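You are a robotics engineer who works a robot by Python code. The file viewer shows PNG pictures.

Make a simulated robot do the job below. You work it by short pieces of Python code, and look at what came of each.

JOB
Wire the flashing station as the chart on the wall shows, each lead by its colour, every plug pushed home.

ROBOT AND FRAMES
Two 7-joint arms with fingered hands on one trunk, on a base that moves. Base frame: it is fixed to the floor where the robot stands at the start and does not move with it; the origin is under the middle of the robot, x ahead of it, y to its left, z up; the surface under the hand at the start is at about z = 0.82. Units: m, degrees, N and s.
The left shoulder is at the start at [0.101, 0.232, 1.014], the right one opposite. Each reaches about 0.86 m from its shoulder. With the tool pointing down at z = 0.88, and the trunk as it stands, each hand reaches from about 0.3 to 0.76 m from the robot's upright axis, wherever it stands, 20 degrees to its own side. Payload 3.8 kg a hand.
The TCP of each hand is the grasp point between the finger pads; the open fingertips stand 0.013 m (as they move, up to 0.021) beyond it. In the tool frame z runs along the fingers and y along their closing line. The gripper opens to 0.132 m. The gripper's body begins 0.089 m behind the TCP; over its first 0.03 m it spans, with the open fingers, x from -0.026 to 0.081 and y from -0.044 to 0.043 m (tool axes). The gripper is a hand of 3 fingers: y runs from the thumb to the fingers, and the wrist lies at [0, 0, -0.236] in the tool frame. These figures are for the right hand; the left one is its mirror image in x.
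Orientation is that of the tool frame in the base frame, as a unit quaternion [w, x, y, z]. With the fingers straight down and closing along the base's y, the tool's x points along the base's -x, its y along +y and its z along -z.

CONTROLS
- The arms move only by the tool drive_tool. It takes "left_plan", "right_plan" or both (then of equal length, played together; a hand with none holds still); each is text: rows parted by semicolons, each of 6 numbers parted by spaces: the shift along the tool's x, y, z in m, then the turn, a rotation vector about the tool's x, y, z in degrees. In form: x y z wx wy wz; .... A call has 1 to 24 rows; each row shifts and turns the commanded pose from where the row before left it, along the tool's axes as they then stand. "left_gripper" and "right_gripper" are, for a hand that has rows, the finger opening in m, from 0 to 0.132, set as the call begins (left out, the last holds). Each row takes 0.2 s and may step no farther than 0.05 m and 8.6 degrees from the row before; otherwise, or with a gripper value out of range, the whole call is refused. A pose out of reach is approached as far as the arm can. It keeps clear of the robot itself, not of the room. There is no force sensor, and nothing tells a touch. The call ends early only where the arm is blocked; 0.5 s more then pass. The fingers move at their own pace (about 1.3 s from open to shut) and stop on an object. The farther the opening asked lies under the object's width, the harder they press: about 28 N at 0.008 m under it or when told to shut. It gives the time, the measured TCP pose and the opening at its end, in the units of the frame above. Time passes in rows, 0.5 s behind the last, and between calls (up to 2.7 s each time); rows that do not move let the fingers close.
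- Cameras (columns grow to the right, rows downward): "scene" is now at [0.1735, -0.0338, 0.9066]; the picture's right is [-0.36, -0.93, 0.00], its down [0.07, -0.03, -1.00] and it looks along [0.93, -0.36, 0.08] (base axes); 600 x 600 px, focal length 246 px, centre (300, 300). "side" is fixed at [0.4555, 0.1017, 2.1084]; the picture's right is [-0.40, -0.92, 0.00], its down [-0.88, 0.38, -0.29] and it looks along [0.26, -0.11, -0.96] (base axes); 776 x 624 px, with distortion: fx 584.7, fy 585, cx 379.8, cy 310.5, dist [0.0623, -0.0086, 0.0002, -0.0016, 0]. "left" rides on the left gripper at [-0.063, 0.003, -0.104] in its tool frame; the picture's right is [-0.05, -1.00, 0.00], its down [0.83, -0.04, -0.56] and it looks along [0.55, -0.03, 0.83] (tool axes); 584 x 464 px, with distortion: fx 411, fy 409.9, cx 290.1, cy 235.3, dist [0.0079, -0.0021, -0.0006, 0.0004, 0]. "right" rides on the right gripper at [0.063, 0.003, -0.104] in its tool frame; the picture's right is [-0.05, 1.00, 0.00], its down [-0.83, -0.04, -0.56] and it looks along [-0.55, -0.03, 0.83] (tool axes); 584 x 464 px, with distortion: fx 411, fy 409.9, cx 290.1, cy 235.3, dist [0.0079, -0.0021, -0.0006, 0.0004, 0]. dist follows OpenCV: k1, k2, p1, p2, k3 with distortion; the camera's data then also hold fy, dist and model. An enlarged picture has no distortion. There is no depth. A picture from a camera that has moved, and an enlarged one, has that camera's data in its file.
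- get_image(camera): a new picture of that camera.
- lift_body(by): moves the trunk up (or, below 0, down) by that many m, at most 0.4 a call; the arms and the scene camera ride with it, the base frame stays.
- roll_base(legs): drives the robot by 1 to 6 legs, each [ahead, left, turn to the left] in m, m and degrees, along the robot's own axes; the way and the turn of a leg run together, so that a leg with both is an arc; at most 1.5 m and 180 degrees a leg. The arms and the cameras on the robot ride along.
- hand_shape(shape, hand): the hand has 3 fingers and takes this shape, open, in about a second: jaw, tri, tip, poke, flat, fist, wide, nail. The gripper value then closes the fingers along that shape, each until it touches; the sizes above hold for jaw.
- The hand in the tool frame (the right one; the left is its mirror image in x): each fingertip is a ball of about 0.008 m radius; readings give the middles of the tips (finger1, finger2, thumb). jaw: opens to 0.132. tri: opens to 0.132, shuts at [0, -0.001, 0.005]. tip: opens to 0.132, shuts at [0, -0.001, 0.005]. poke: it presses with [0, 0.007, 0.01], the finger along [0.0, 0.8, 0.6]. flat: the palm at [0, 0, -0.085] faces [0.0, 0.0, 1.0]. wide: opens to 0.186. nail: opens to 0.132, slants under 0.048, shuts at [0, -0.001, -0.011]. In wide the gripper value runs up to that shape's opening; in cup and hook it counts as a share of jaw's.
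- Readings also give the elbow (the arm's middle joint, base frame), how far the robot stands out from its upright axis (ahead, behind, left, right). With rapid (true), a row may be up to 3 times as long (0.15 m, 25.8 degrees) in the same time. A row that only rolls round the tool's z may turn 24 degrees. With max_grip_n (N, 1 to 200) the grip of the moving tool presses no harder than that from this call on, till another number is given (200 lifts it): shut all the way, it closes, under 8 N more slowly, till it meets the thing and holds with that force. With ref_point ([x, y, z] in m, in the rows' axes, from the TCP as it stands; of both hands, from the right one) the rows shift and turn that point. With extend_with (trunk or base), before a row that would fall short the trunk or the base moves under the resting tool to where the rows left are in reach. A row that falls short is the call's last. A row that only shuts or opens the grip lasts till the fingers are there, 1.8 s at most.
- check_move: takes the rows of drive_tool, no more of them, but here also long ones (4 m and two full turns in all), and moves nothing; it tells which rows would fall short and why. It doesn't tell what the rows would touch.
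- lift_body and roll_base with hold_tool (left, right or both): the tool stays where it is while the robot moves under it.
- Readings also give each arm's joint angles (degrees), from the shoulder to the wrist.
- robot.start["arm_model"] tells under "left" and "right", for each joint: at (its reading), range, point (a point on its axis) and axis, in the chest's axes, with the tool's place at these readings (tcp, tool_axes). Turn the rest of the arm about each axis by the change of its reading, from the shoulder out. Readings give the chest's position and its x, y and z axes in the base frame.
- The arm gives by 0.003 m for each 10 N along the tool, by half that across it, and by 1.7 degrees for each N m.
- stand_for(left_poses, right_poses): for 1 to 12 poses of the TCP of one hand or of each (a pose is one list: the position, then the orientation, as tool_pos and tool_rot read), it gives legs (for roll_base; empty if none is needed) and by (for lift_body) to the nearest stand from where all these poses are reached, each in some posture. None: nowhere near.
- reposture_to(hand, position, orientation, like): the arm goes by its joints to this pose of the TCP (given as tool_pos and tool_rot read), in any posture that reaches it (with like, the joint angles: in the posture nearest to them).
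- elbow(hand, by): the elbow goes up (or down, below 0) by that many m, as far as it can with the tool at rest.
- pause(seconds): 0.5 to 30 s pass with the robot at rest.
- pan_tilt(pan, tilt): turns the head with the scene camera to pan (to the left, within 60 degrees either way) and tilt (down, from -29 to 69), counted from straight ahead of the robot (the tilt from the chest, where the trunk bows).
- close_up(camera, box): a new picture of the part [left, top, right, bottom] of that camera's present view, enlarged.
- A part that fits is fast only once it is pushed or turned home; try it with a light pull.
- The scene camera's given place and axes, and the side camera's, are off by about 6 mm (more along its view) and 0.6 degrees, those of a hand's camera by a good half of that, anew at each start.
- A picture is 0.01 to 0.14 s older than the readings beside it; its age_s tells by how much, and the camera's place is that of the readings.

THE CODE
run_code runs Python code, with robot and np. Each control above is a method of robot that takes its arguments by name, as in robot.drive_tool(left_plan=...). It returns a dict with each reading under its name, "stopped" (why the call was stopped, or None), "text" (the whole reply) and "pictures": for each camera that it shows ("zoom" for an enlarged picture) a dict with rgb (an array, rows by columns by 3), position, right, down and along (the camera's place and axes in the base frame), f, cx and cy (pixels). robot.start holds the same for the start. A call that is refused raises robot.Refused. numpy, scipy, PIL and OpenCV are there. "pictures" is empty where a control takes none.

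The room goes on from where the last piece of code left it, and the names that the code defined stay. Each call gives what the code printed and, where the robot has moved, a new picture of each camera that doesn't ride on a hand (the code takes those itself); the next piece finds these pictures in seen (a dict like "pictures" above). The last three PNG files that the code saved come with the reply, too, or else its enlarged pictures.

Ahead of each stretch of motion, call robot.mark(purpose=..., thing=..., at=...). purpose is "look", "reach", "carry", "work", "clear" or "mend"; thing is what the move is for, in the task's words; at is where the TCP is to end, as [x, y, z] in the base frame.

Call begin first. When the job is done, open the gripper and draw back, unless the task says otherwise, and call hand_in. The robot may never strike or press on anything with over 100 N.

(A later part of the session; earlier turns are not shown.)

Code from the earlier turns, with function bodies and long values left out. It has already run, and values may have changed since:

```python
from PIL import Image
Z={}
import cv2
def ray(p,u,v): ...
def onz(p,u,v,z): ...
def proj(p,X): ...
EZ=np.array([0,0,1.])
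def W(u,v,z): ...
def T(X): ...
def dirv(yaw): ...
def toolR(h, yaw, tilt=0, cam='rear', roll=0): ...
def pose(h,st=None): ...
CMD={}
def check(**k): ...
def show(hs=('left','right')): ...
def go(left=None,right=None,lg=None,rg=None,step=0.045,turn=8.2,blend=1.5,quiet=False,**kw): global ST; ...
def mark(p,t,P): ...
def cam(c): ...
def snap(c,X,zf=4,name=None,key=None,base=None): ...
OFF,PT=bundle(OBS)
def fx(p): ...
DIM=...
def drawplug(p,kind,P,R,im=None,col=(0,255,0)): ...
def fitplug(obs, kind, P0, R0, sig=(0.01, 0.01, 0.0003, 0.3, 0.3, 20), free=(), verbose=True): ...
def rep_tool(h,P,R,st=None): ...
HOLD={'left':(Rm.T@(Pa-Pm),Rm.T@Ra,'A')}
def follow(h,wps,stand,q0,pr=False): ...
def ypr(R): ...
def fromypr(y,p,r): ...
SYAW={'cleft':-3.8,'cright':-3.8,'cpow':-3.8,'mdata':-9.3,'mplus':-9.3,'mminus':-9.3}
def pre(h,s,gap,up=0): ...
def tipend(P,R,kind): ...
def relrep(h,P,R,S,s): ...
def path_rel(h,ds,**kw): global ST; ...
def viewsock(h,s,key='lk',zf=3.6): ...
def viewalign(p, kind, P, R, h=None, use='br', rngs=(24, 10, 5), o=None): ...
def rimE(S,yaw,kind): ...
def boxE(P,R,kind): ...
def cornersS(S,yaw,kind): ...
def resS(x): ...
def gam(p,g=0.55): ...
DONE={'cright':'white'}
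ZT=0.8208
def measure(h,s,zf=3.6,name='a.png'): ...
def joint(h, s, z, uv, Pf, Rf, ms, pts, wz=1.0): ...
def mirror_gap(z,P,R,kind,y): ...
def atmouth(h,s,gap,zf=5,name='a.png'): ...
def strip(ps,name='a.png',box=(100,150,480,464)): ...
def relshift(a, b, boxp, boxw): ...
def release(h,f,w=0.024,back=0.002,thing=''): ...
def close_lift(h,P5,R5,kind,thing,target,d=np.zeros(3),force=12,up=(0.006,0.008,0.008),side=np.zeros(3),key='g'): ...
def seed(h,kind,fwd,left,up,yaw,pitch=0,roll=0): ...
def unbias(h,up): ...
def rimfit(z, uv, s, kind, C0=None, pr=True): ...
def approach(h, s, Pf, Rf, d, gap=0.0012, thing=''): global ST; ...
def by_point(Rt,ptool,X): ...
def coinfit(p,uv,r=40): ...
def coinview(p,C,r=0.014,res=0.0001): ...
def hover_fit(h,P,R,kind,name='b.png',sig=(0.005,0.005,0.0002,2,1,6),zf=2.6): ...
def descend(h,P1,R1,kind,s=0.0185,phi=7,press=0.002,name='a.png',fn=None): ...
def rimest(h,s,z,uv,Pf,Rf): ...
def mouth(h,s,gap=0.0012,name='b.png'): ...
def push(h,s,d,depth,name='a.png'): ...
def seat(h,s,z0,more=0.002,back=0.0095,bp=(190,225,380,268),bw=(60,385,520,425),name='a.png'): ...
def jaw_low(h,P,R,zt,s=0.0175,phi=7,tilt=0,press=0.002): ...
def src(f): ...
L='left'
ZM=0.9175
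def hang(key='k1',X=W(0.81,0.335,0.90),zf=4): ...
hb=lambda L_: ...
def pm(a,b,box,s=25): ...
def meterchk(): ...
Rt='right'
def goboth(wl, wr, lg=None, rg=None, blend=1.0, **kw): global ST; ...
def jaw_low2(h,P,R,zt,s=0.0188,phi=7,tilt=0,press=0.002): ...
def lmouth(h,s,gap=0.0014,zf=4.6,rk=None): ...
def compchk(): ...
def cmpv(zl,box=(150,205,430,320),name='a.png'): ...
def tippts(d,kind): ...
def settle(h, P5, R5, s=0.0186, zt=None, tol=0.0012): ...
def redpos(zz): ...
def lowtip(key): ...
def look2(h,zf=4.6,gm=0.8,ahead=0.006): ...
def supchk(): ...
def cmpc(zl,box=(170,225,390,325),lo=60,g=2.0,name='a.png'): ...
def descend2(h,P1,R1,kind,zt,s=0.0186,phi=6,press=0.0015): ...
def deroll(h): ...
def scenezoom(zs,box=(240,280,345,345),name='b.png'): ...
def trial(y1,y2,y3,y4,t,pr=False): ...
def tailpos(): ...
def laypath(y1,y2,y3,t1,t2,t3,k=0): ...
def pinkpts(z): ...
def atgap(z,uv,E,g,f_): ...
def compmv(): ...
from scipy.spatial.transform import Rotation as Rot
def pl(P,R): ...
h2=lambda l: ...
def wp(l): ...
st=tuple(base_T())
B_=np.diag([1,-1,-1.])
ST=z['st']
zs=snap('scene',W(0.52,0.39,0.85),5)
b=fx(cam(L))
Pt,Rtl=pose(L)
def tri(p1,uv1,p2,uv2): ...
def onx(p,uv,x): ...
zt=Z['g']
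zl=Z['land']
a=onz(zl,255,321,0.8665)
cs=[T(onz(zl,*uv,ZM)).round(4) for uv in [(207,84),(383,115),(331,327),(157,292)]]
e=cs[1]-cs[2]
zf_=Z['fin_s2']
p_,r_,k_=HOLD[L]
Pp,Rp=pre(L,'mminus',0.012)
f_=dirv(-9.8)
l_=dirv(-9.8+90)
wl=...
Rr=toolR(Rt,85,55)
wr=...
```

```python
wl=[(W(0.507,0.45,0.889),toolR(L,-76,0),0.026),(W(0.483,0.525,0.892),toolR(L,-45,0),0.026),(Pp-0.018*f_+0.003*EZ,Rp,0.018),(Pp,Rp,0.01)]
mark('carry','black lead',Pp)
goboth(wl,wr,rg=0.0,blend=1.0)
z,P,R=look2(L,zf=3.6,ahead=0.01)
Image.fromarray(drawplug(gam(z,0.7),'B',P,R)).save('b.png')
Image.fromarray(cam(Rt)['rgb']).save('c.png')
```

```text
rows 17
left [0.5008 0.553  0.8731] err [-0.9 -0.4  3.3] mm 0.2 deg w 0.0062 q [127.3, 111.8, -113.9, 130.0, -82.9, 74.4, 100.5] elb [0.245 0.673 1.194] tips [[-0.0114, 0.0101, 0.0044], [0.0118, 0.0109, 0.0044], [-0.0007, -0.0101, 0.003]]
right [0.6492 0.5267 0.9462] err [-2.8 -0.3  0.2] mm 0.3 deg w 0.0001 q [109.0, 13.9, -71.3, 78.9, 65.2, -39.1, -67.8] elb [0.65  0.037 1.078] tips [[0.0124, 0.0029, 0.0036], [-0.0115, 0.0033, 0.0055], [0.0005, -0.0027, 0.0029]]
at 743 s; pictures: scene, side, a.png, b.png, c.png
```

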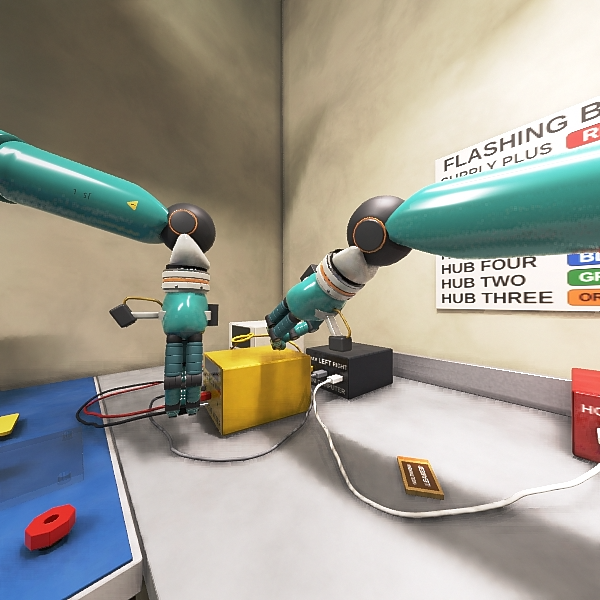

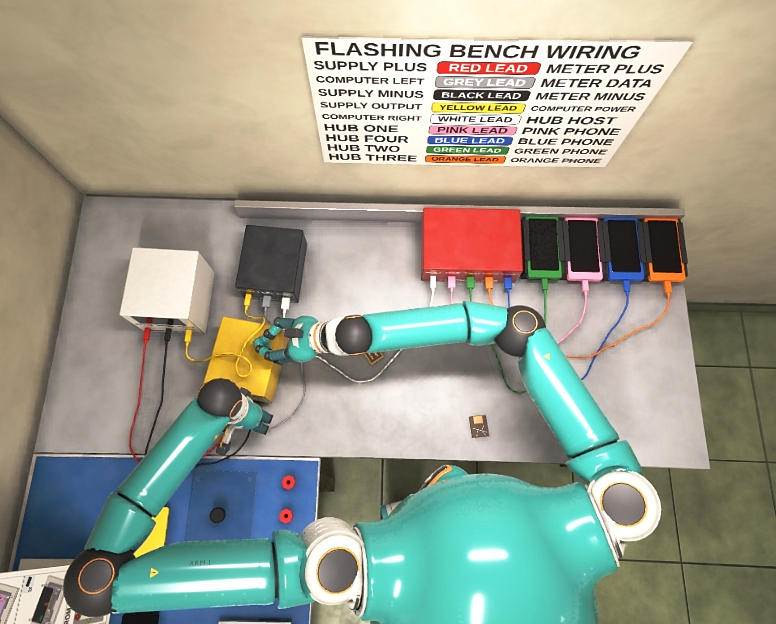

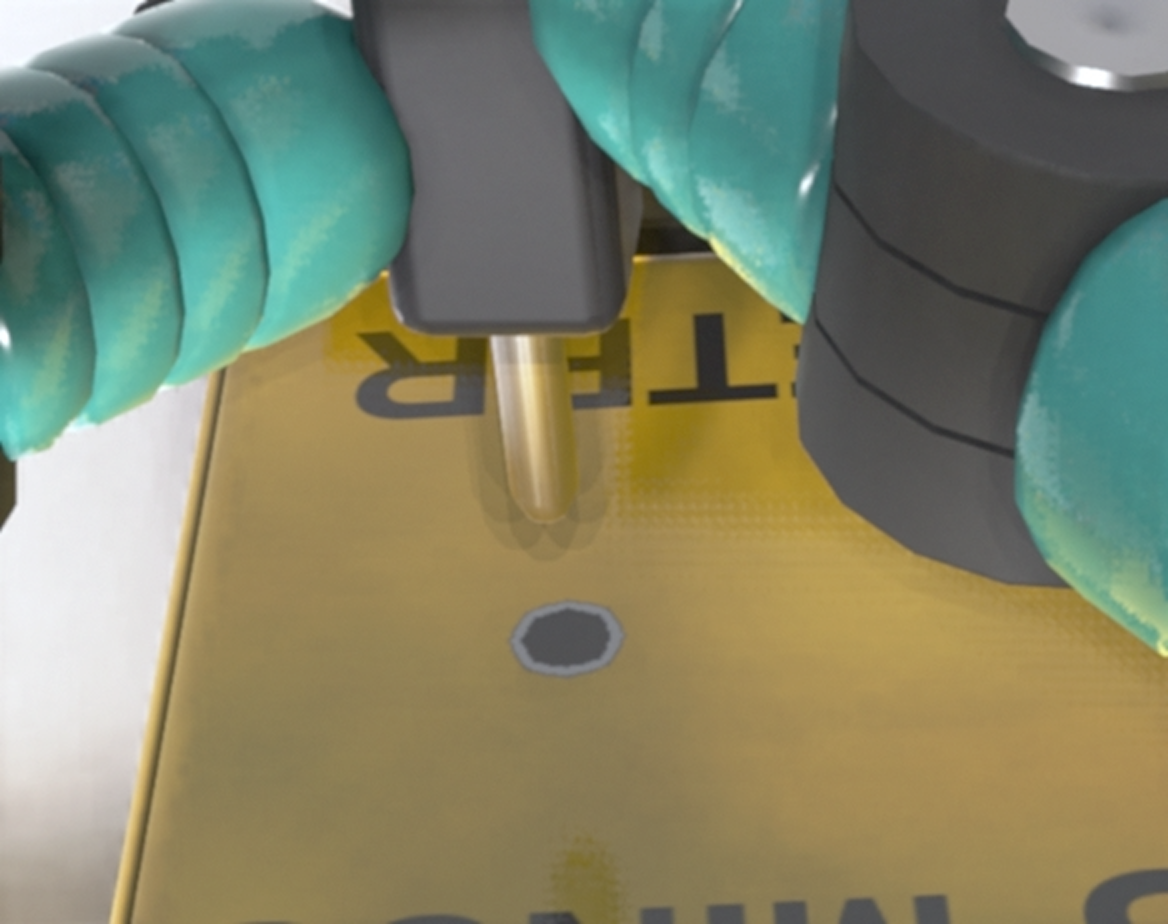

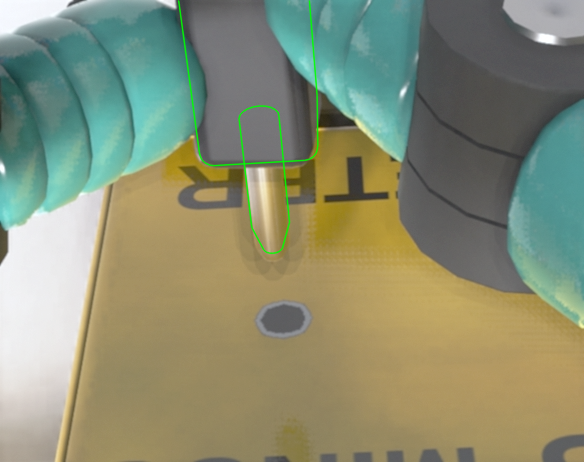

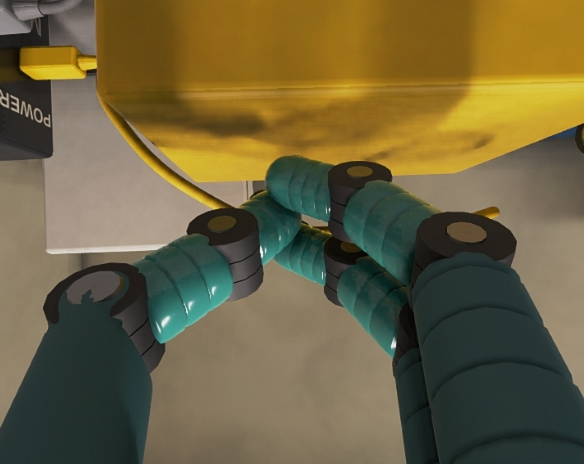

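```python
o={'b':h2([(355,15),(389,285),(430,336),(520,337),(590,334),(641,190),(638,230),(624,305)]),'t':h2([(490,345),(500,420),(508,475),(566,345),(572,420),(577,480),(547,525)])}
Pf,Rf,d_=fitplug([(z,o)],'B',P,R,sig=(0.002,0.002,0.0003,3,2,3)); rep_tool(L,Pf,Rf)
E=tipend(Pf,Rf,'B'); print('tip',T(E).round(4))
X=onz(z,567/2,638/2,0.861); print('z-plane',T(X).round(4)); d=relrep(L,Pf,Rf,X,'mminus')
for g in (0.010,0.011,0.012,0.013):
    X=atgap(z,(567/2,638/2),E,g,f_); print(g,T(X).round(4),'rim mm %.2f'%(57*((X-z['position'])@z['along'])/z['f']*1000),'refl px',(proj(z,E+2*g*f_)*2).round()); relrep(L,Pf,Rf,X,'mminus')
a=onz(z,385/2,274/2,ZT+0.003); b=onz(z,712/2,255/2,ZT+0.003); e=T(b-a); print('panel yaw',np.degrees(np.arctan2(e[1],e[0]))-90)
Image.fromarray(drawplug(gam(z,0.6),'B',Pf,Rf)).save('a.png')
zs=snap('scene',E,6); Image.fromarray(cv2.resize(gam(zs,0.7)['rgb'],None,fx=1.5,fy=1.5)).save('b.png')
```

```text
fit dx [ 0.76 -0.05 -0.03] [ 4.9 -2.3  0.2] sd [0.25 0.06 0.3 ] [1.2 0.8 0.4] {} res px [-0.8  0.1 -0.2  0.7 -0.4  0.5 -0.4 -1.8 -0.1 -0.9 -0.9 -0.9 -1.6  0.9  0.4]
in hand: front face fwd/left/up mm [20.23  2.04 -8.2 ] yaw/pitch(down+)/roll [ 8.2 -4.1  6.4]
tip [0.534  0.5462 0.8648]
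z-plane [0.5458 0.5443 0.861 ]
socket from tip: ahead/left/up mm [11.9   0.06 -3.84] plug yaw/pitch/roll [ 0.2 -2.3  5.1]
0.01 [0.5439 0.5448 0.8631] rim mm 5.98 refl px [577. 800.]
socket from tip: ahead/left/up mm [10.    0.23 -1.73] plug yaw/pitch/roll [ 0.2 -2.3  5.1]
0.011 [0.5449 0.5445 0.862 ] rim mm 6.04 refl px [580. 826.]
socket from tip: ahead/left/up mm [11.    0.14 -2.84] plug yaw/pitch/roll [ 0.2 -2.3  5.1]
0.012 [0.5459 0.5442 0.8609] rim mm 6.10 refl px [583. 853.]
socket from tip: ahead/left/up mm [12.    0.05 -3.95] plug yaw/pitch/roll [ 0.2 -2.3  5.1]
0.013 [0.5468 0.544  0.8598] rim mm 6.15 refl px [585. 879.]
socket from tip: ahead/left/up mm [13.   -0.04 -5.06] plug yaw/pitch/roll [ 0.2 -2.3  5.1]
panel yaw -9.819383421543492
at 745 s; pictures: a.png, b.png
```

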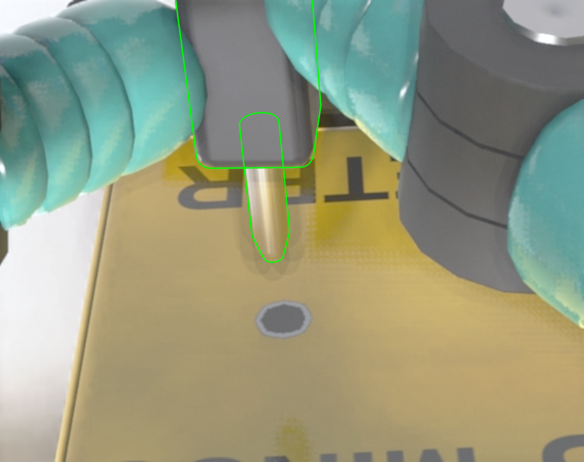

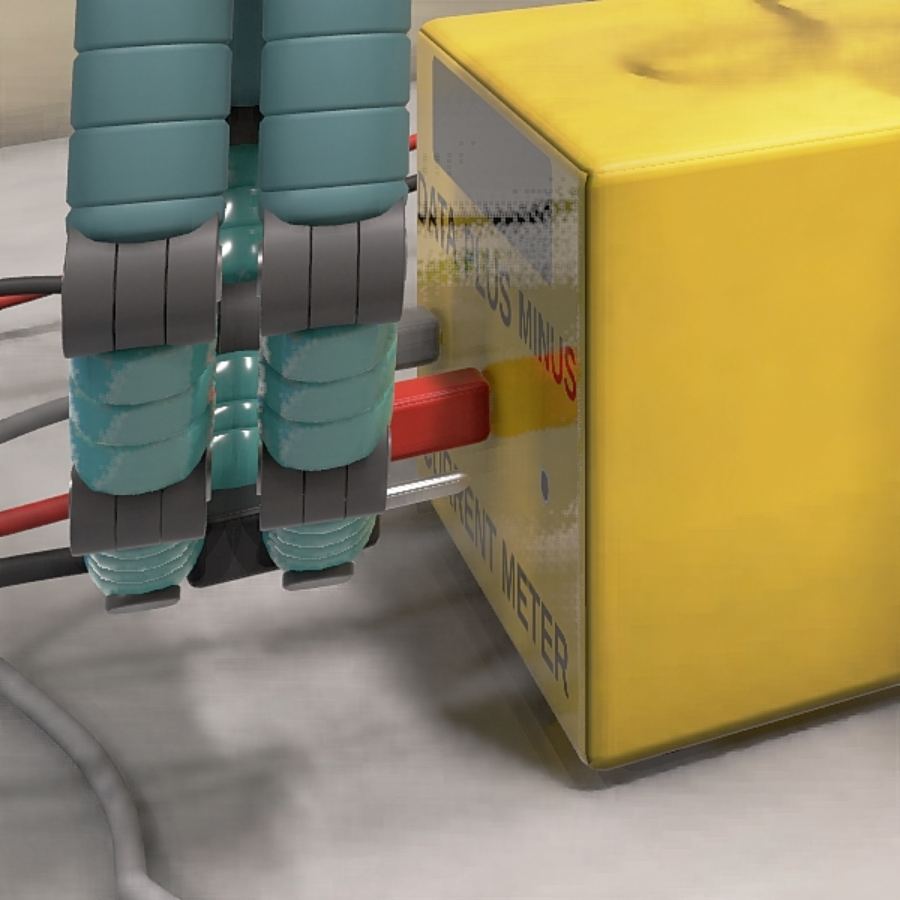

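```python
zm0=snap('side',W(0.62,0.56,0.9),4.5,key='met0')
Pr,Rr_=CMD[Rt]; mark('work','current meter (hold it steady)',W(0.652,0.527,0.938))
path_rel(Rt,[-0.006*EZ,-0.005*EZ,-0.0035*EZ]); show((Rt,))
y_=ypr(Rf); Rq=fromypr(y_[0],-1.5,0.0)
S=approach(L,'mminus',E-DIM['B']['Lt']*Rq[:,0],Rq,[0.0115,0.0001,-0.0026],gap=0.0022,thing='black lead')
z,P,R=look2(L)
zs=snap('scene',E,6); Image.fromarray(cv2.resize(gam(zs,0.7)['rgb'],None,fx=1.5,fy=1.5)).save('b.png')
```

```text
right [0.651  0.5273 0.9375] err [-1.   0.3  6. ] mm 0.3 deg w 0.0001 q [107.9, 13.4, -71.7, 78.2, 64.3, -38.0, -68.1] elb [0.646 0.034 1.069] tips [[0.0124, 0.0029, 0.0036], [-0.0115, 0.0033, 0.0055], [0.0005, -0.0027, 0.0029]]
left [0.5096 0.5501 0.8695] err [-1.6 -1.9  1.4] mm 0.3 deg w 0.0062 q [126.8, 108.5, -113.8, 127.6, -81.5, 74.4, 100.8] elb [0.261 0.669 1.197] tips [[-0.0114, 0.0101, 0.0044], [0.0118, 0.0109, 0.0044], [-0.0007, -0.0101, 0.003]]
at 749 s; pictures: scene, side, a.png, b.png
```

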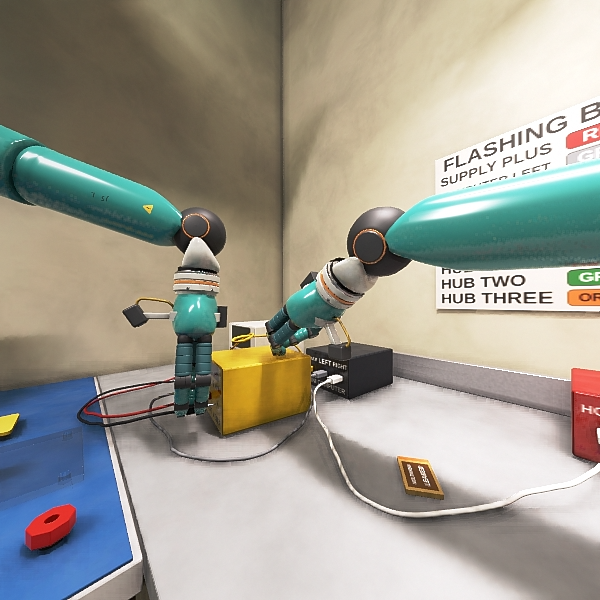

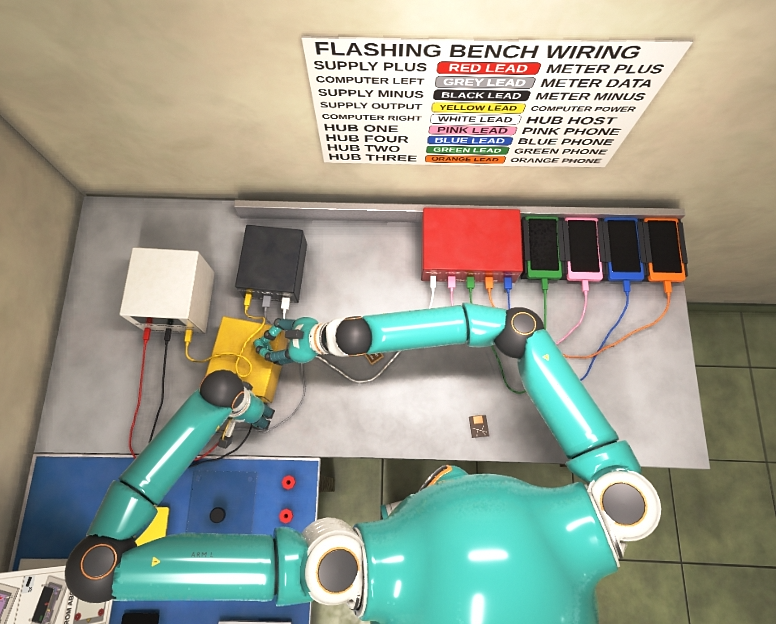

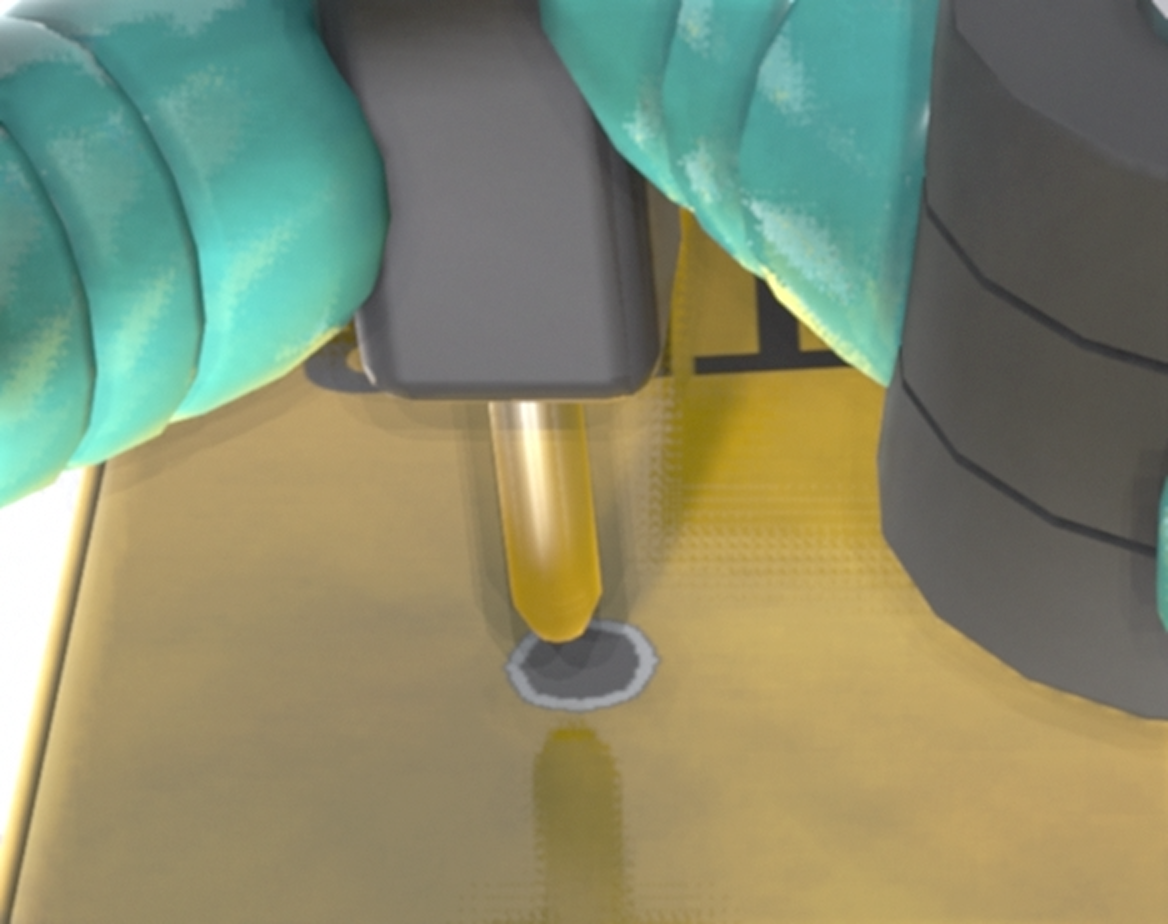

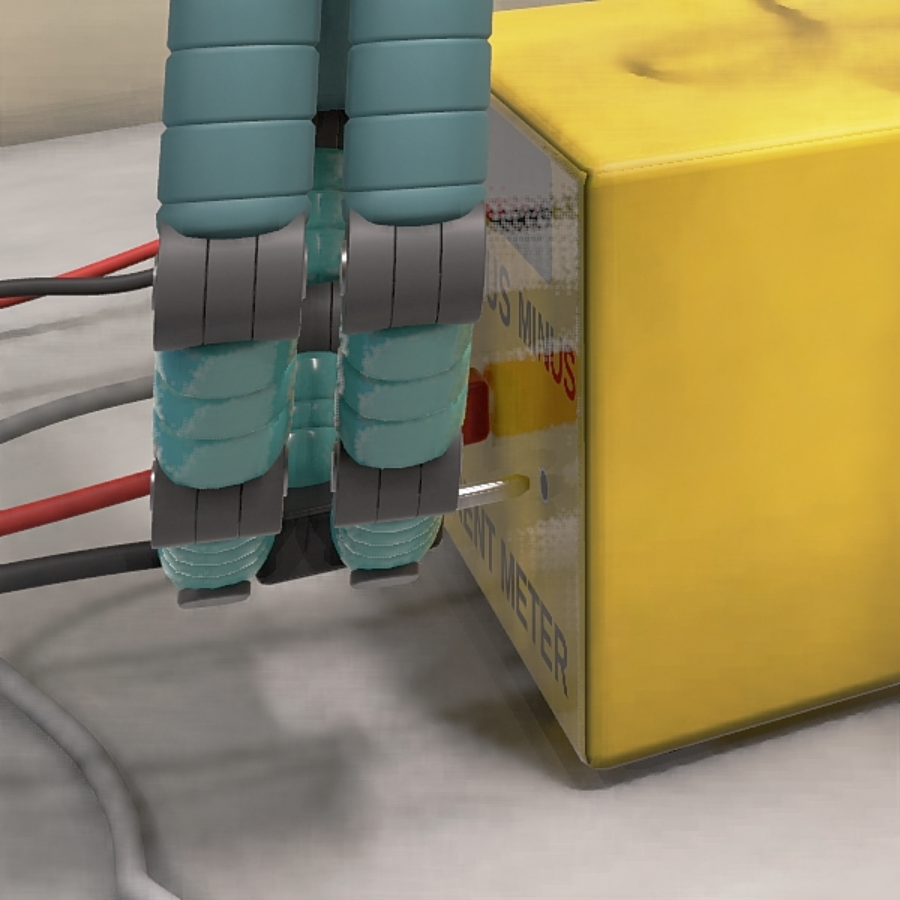

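```python
Pb_=pose(L)[0]
path_rel(L,[0.0005*l_-0.0007*EZ+0.0005*f_,0.003*f_,0.003*f_]); show((L,))
print('moved',(T(pose(L)[0]-Pb_)*1000).round(2))
z,P,R=look2(L)
```

```text
left [0.5161 0.5488 0.8691] err [-1.6 -2.6  1.7] mm 0.3 deg w 0.0062 q [126.4, 107.3, -113.7, 126.6, -81.3, 73.8, 100.8] elb [0.268 0.668 1.197] tips [[-0.0114, 0.0101, 0.0044], [0.0116, 0.0112, 0.0048], [-0.0007, -0.0101, 0.003]]
moved [ 6.54 -1.28 -0.4 ]
at 752 s; pictures: scene, side, a.png
```

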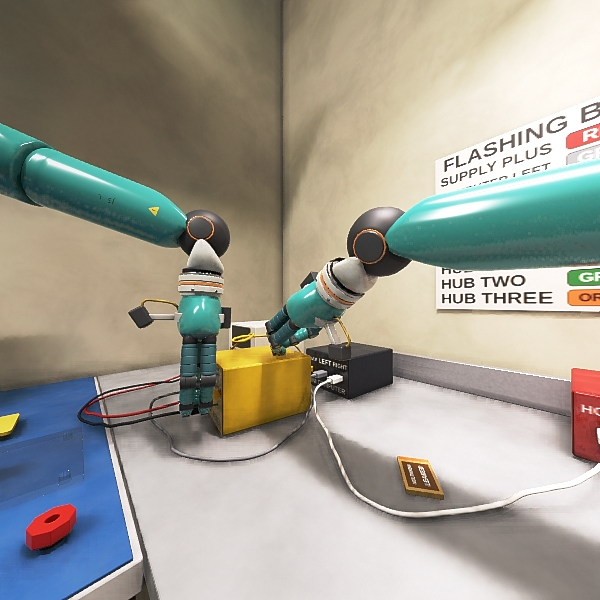

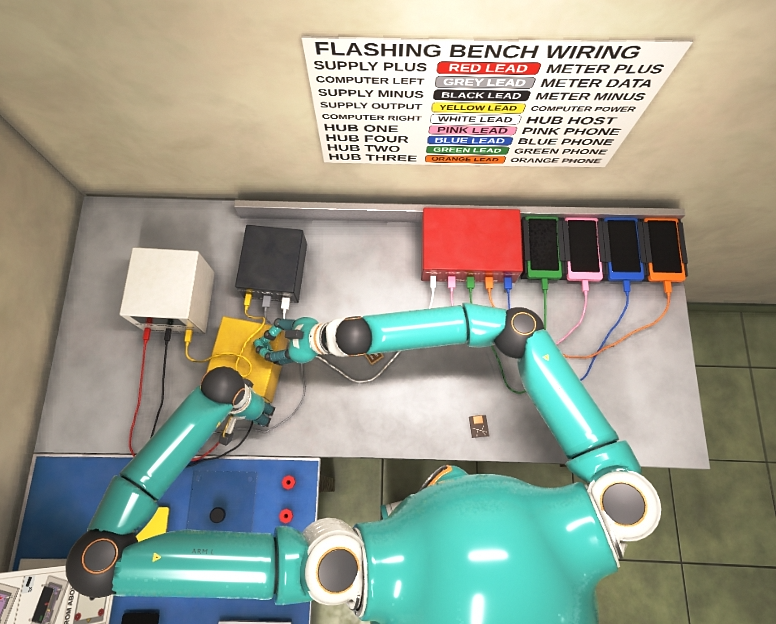

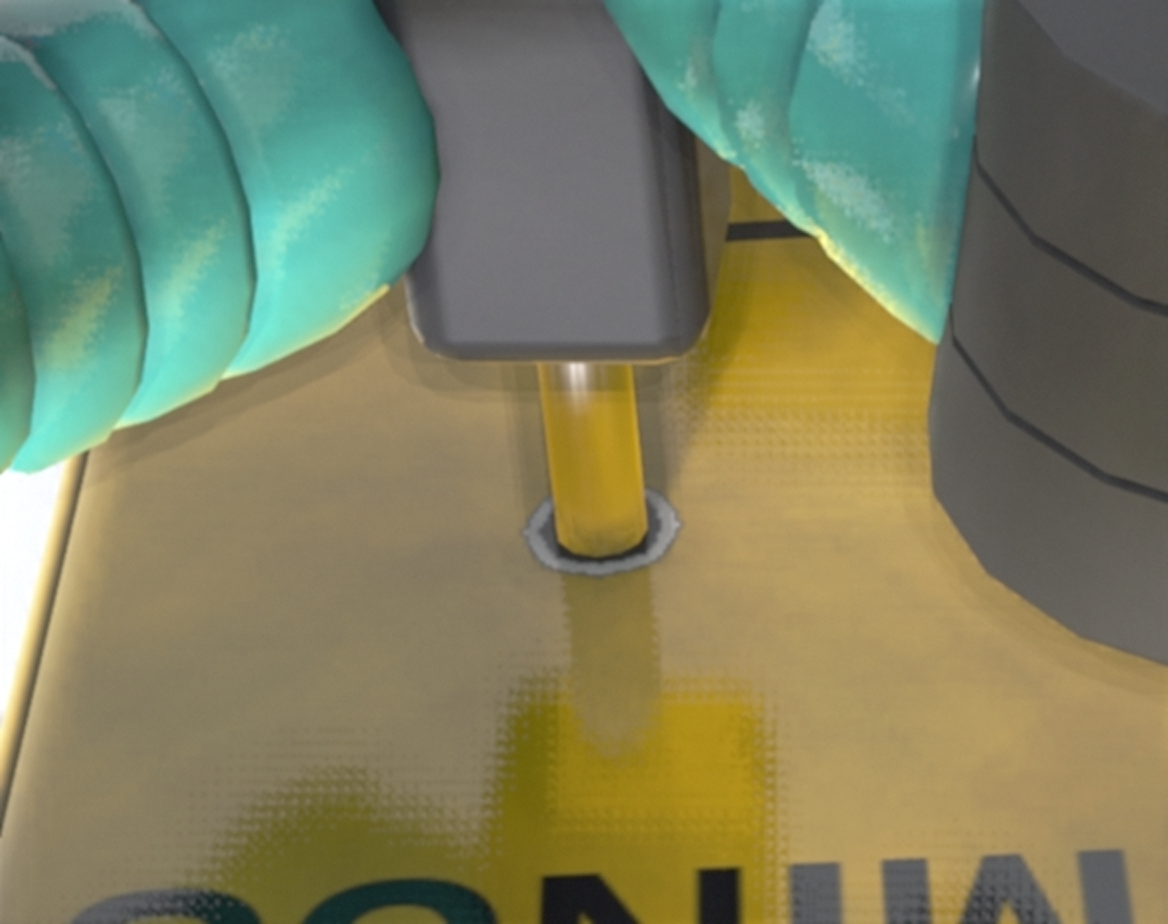

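```python
Pb_=pose(L)[0]
path_rel(L,[0.004*f_,0.004*f_,0.003*f_,0.002*f_-0.0003*EZ]); show()
print('moved',(T(pose(L)[0]-Pb_)*1000).round(2))
z,P,R=look2(L,ahead=0.0); za,zas=viewsock(L,'mminus','k1')
Image.fromarray(cv2.resize(gam(zas,0.7)['rgb'],None,fx=1.5,fy=1.5)).save('b.png')
```

```text
left [0.526  0.5474 0.8697] err [-4.5 -1.8  2.6] mm 0.4 deg w 0.0061 q [126.0, 104.9, -113.2, 124.7, -80.3, 73.6, 101.0] elb [0.286 0.67  1.202] tips [[-0.0127, 0.0113, 0.0045], [0.0116, 0.0112, 0.0048], [-0.0007, -0.0101, 0.003]]
right [0.6507 0.5273 0.9375] err [-1.3  0.3  6. ] mm 0.5 deg w 0.0001 q [107.9, 13.4, -71.7, 78.2, 64.3, -38.1, -68.1] elb [0.646 0.036 1.067] tips [[0.0124, 0.0029, 0.0036], [-0.0115, 0.0033, 0.0055], [0.0005, -0.0027, 0.0029]]
moved [ 9.89 -1.38  0.6 ]
at 756 s; pictures: scene, side, a.png, b.png
```

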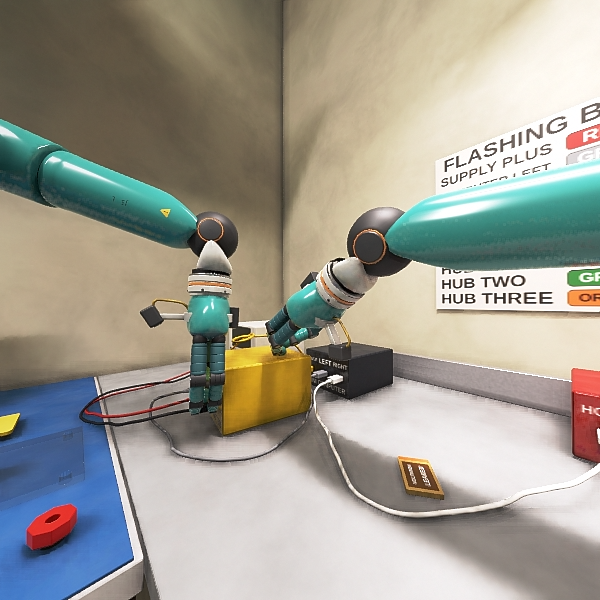

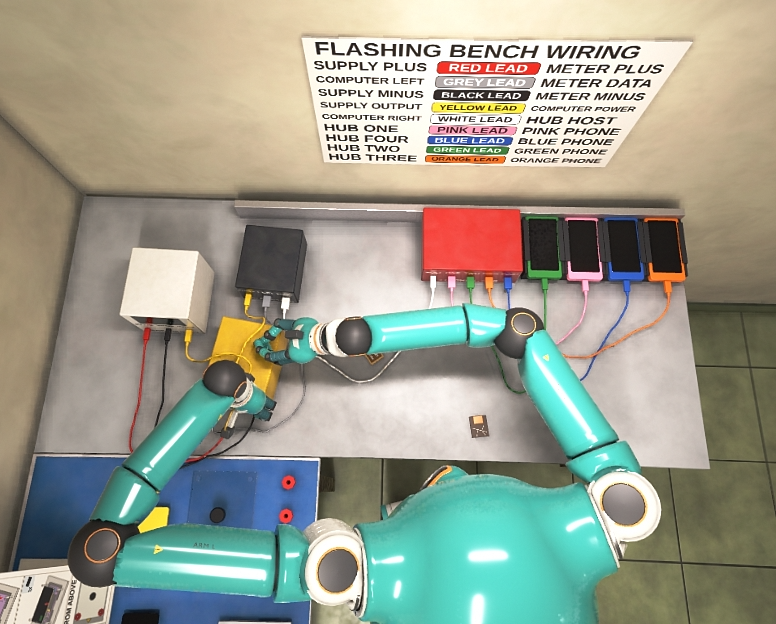

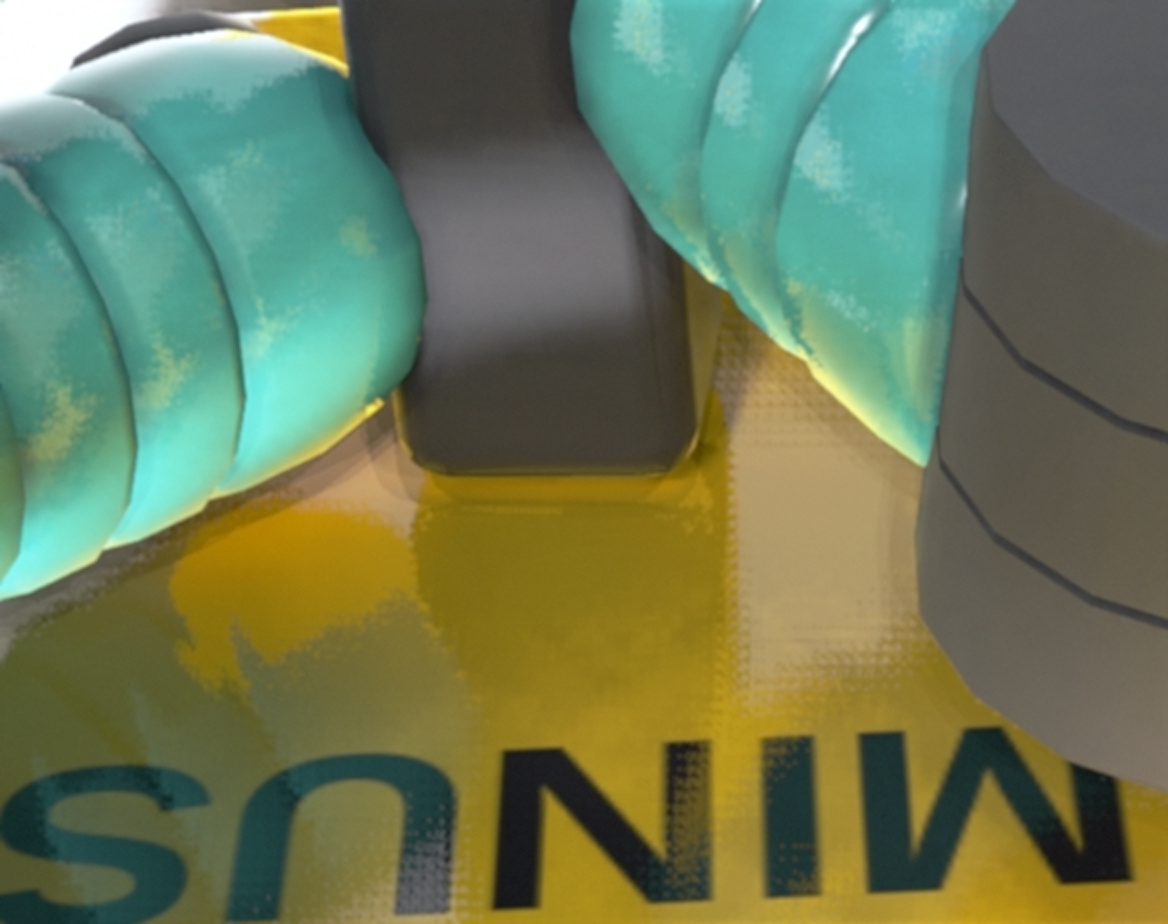

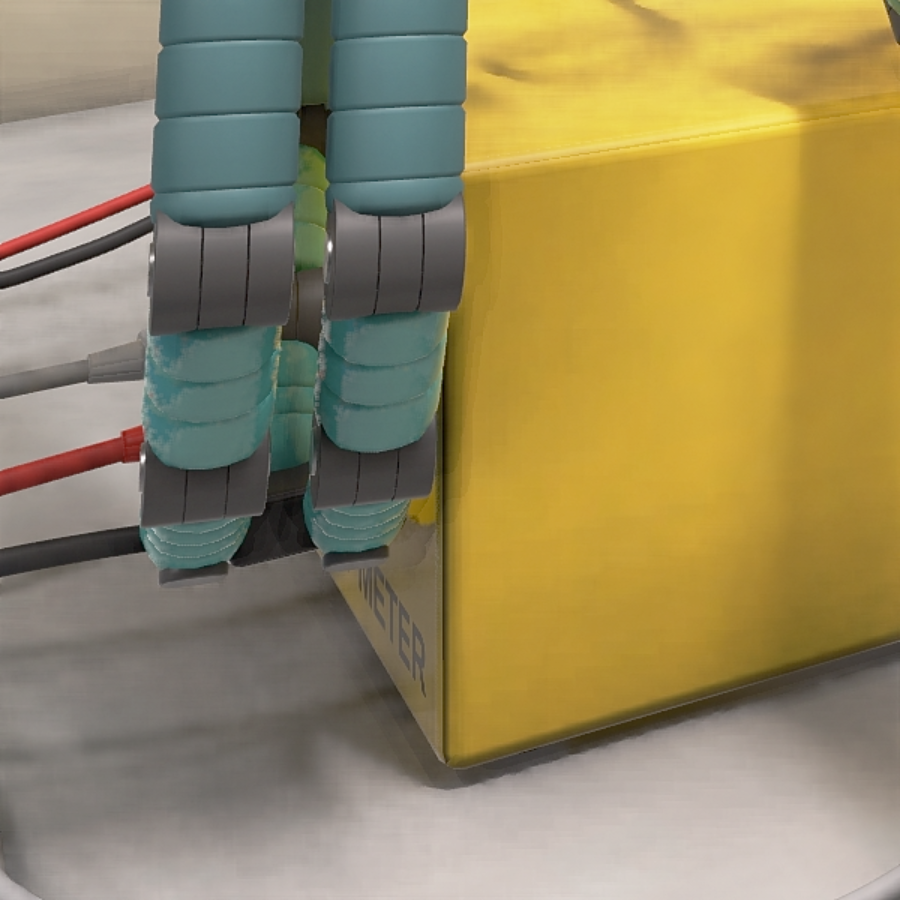

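```python
Pb_=pose(L)[0]
path_rel(L,[0.0016*f_-0.0003*EZ,0.0016*f_-0.0003*EZ]); show()
print('moved',(T(pose(L)[0]-Pb_)*1000).round(2))
zb,zbs=viewsock(L,'mminus','k2')
cmpv([za,zb],box=(150,200,430,385))
print(relshift(za,zb,(240,215,330,245),(200,335,380,400)))
```

```text
left [0.5279 0.5482 0.8685] err [-5.8 -0.5  2. ] mm 0.4 deg w 0.0061 q [125.9, 104.3, -113.2, 124.3, -80.3, 73.7, 101.0] elb [0.288 0.666 1.201] tips [[-0.0127, 0.0113, 0.0045], [0.0116, 0.0112, 0.0048], [-0.0007, -0.0101, 0.003]]
right [0.6505 0.5274 0.9375] err [-1.5  0.4  6. ] mm 0.3 deg w 0.0001 q [107.9, 13.4, -71.7, 78.2, 64.3, -38.1, -68.1] elb [0.646 0.036 1.066] tips [[0.0116, 0.0024, 0.0035], [-0.0115, 0.0033, 0.0055], [0.0005, -0.0027, 0.0029]]
moved [ 1.86  0.75 -1.2 ]
[(np.int64(-2), np.int64(1), 0.69), (np.int64(-3), np.int64(-4), 0.99)]
at 759 s; pictures: scene, side, a.png
```

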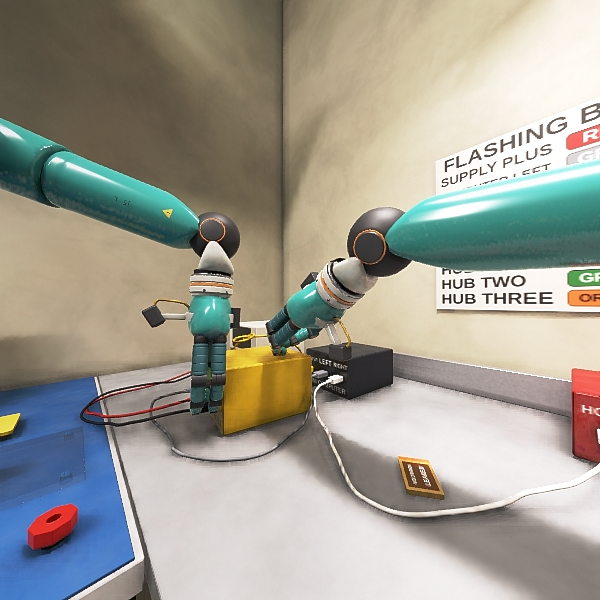

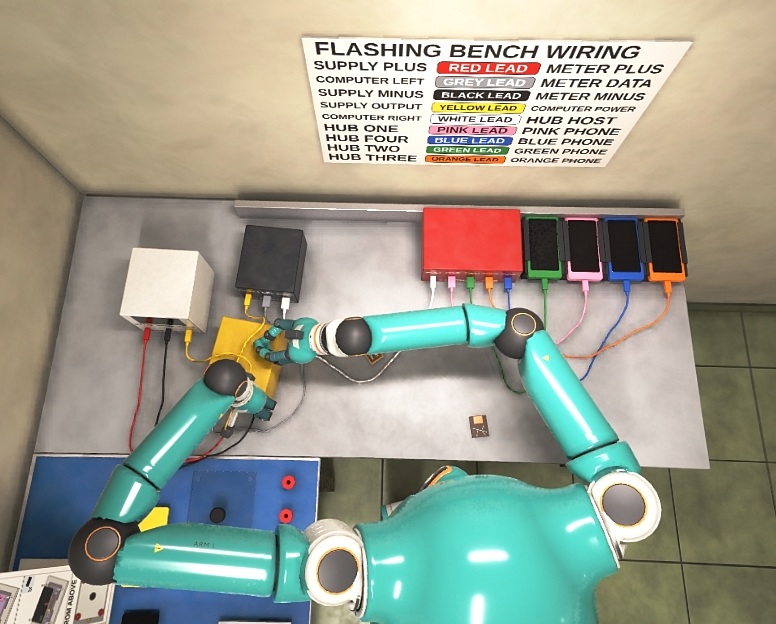

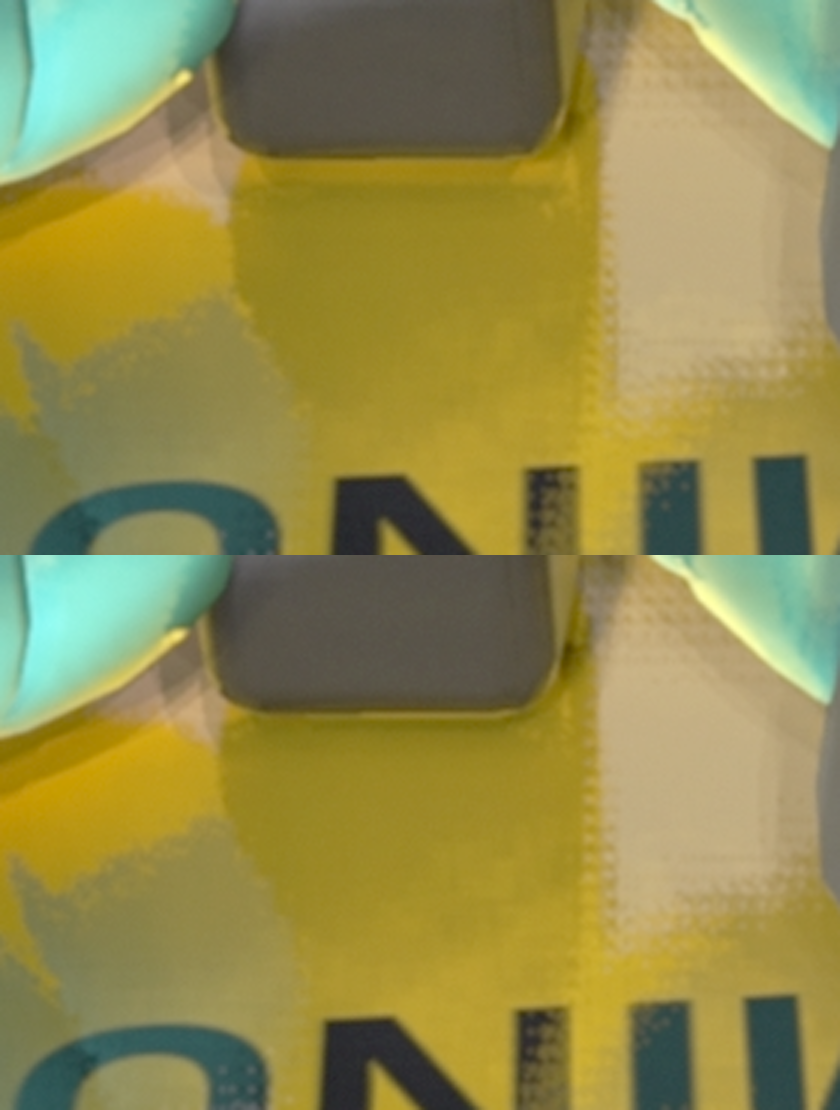

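```python
Pb_=pose(L)[0]
path_rel(L,[-0.004*f_+0.0004*EZ,-0.004*f_+0.0003*EZ,-0.003*f_]); show()
print('moved',(T(pose(L)[0]-Pb_)*1000).round(2))
zc,zcs=viewsock(L,'mminus','k3')
cmpv([zb,zc],box=(150,200,430,385))
print(relshift(zb,zc,(240,215,330,245),(200,335,380,400)))
```

```text
left [0.5252 0.5482 0.8693] err [ 2.4 -2.4  2.1] mm 0.4 deg w 0.006 q [125.8, 105.8, -112.7, 125.7, -81.2, 73.5, 101.1] elb [0.28  0.672 1.195] tips [[-0.0116, 0.01, 0.0043], [0.0116, 0.0112, 0.0048], [-0.0007, -0.0101, 0.003]]
right [0.6514 0.5271 0.9376] err [-0.6  0.1  6.1] mm 0.4 deg w 0.0001 q [107.9, 13.4, -71.6, 78.3, 64.3, -38.1, -68.0] elb [0.647 0.034 1.07 ] tips [[0.0112, 0.0038, 0.0047], [-0.0115, 0.0033, 0.0055], [0.0005, -0.0027, 0.0029]]
moved [-2.64 -0.01  0.8 ]
[(np.int64(7), np.int64(0), 0.76), (np.int64(8), np.int64(6), 0.98)]
at 762 s; pictures: scene, side, a.png
```

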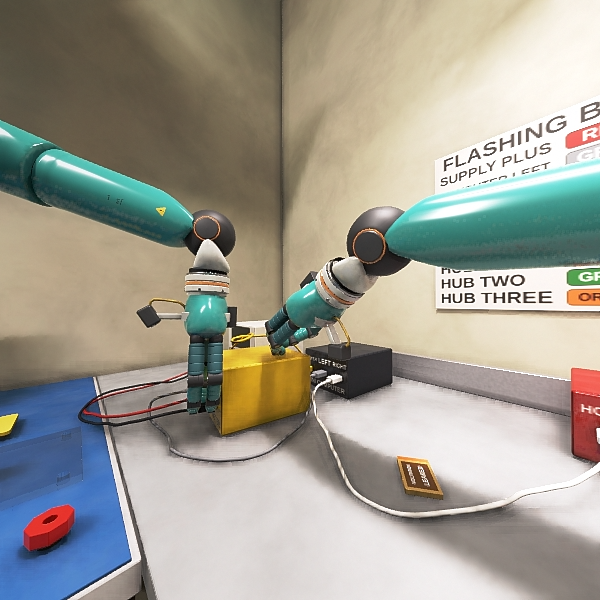

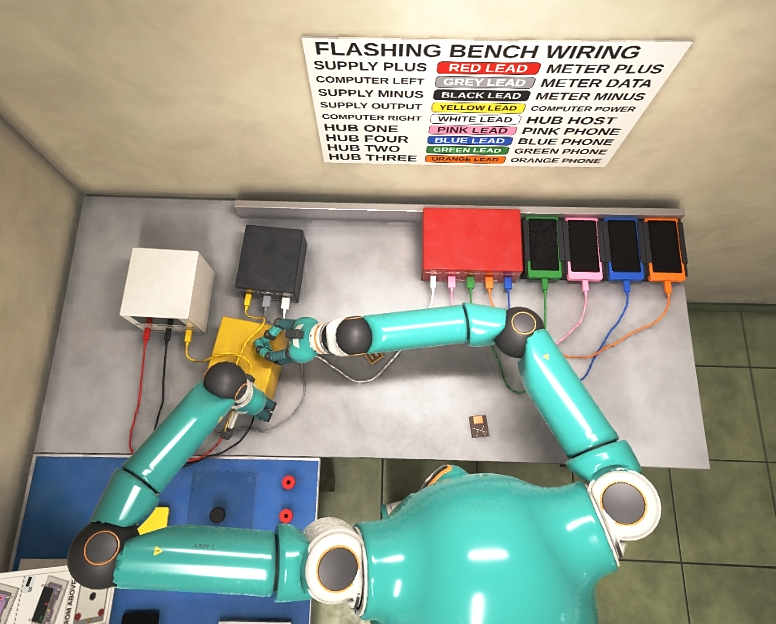

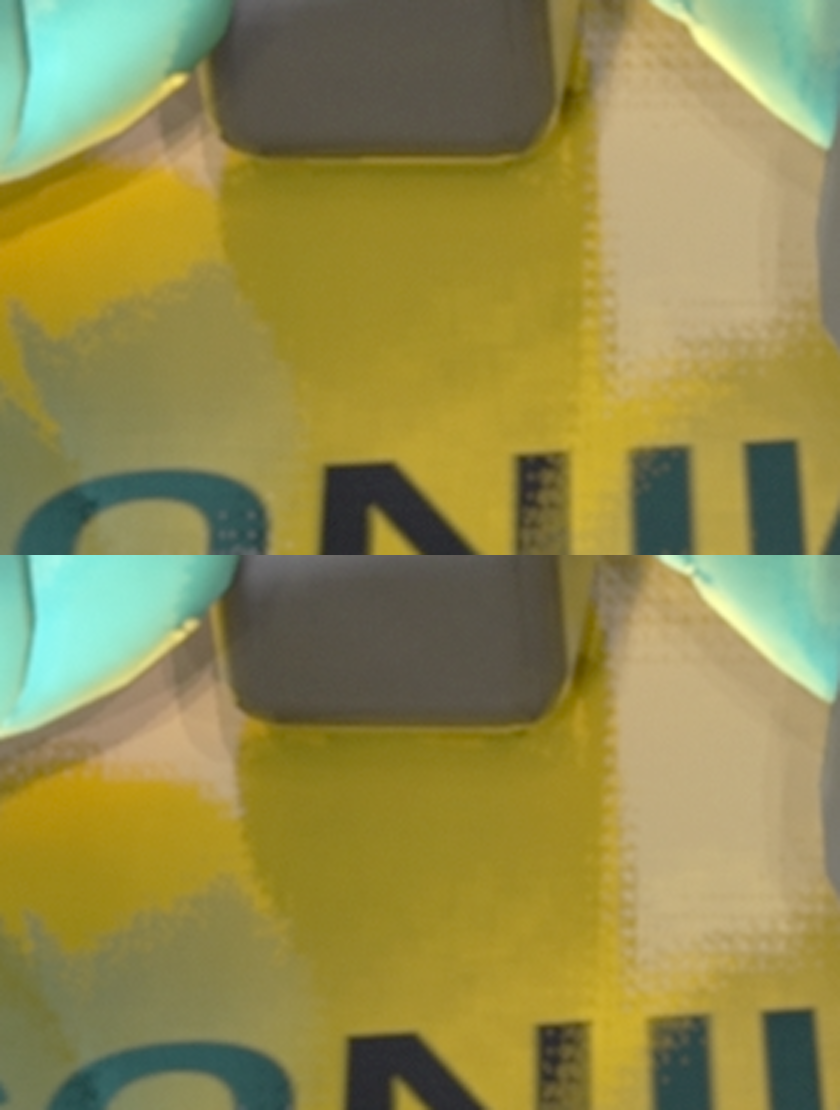

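```python
DONE['mminus']='black'
Pc,Rc=release(L,f_,w=0.02,back=0.002,thing='black lead')
go(left=[(Pc-0.001*f_+[0,0,0.022],Rc,0.012),(Pc-0.012*f_+[0,0,0.055],Rc,0.02)],blend=0.5)
b=fx(cam(L)); Image.fromarray(cv2.resize(gam(b,0.8)['rgb'],None,fx=2,fy=2,interpolation=cv2.INTER_CUBIC)).save('a.png')
zs=snap('scene',PT['mplus'],6,key='fin_m'); Image.fromarray(cv2.resize(gam(zs,0.7)['rgb'][150:450,150:450],None,fx=3.5,fy=3.5,interpolation=cv2.INTER_CUBIC)).save('b.png')
```

```text
rows 5 clock 764.4
left [0.5115 0.552  0.9256] err [-1.4 -0.2  3.4] mm 0.3 deg w 0.0214 q [130.2, 110.6, -106.1, 126.7, -75.7, 84.2, 99.6] elb [0.255 0.67  1.2  ] tips [[-0.012, 0.0177, 0.0057], [0.0118, 0.0177, 0.0042], [0.0, -0.0189, 0.0042]]
at 765 s; pictures: scene, side, a.png, b.png
```

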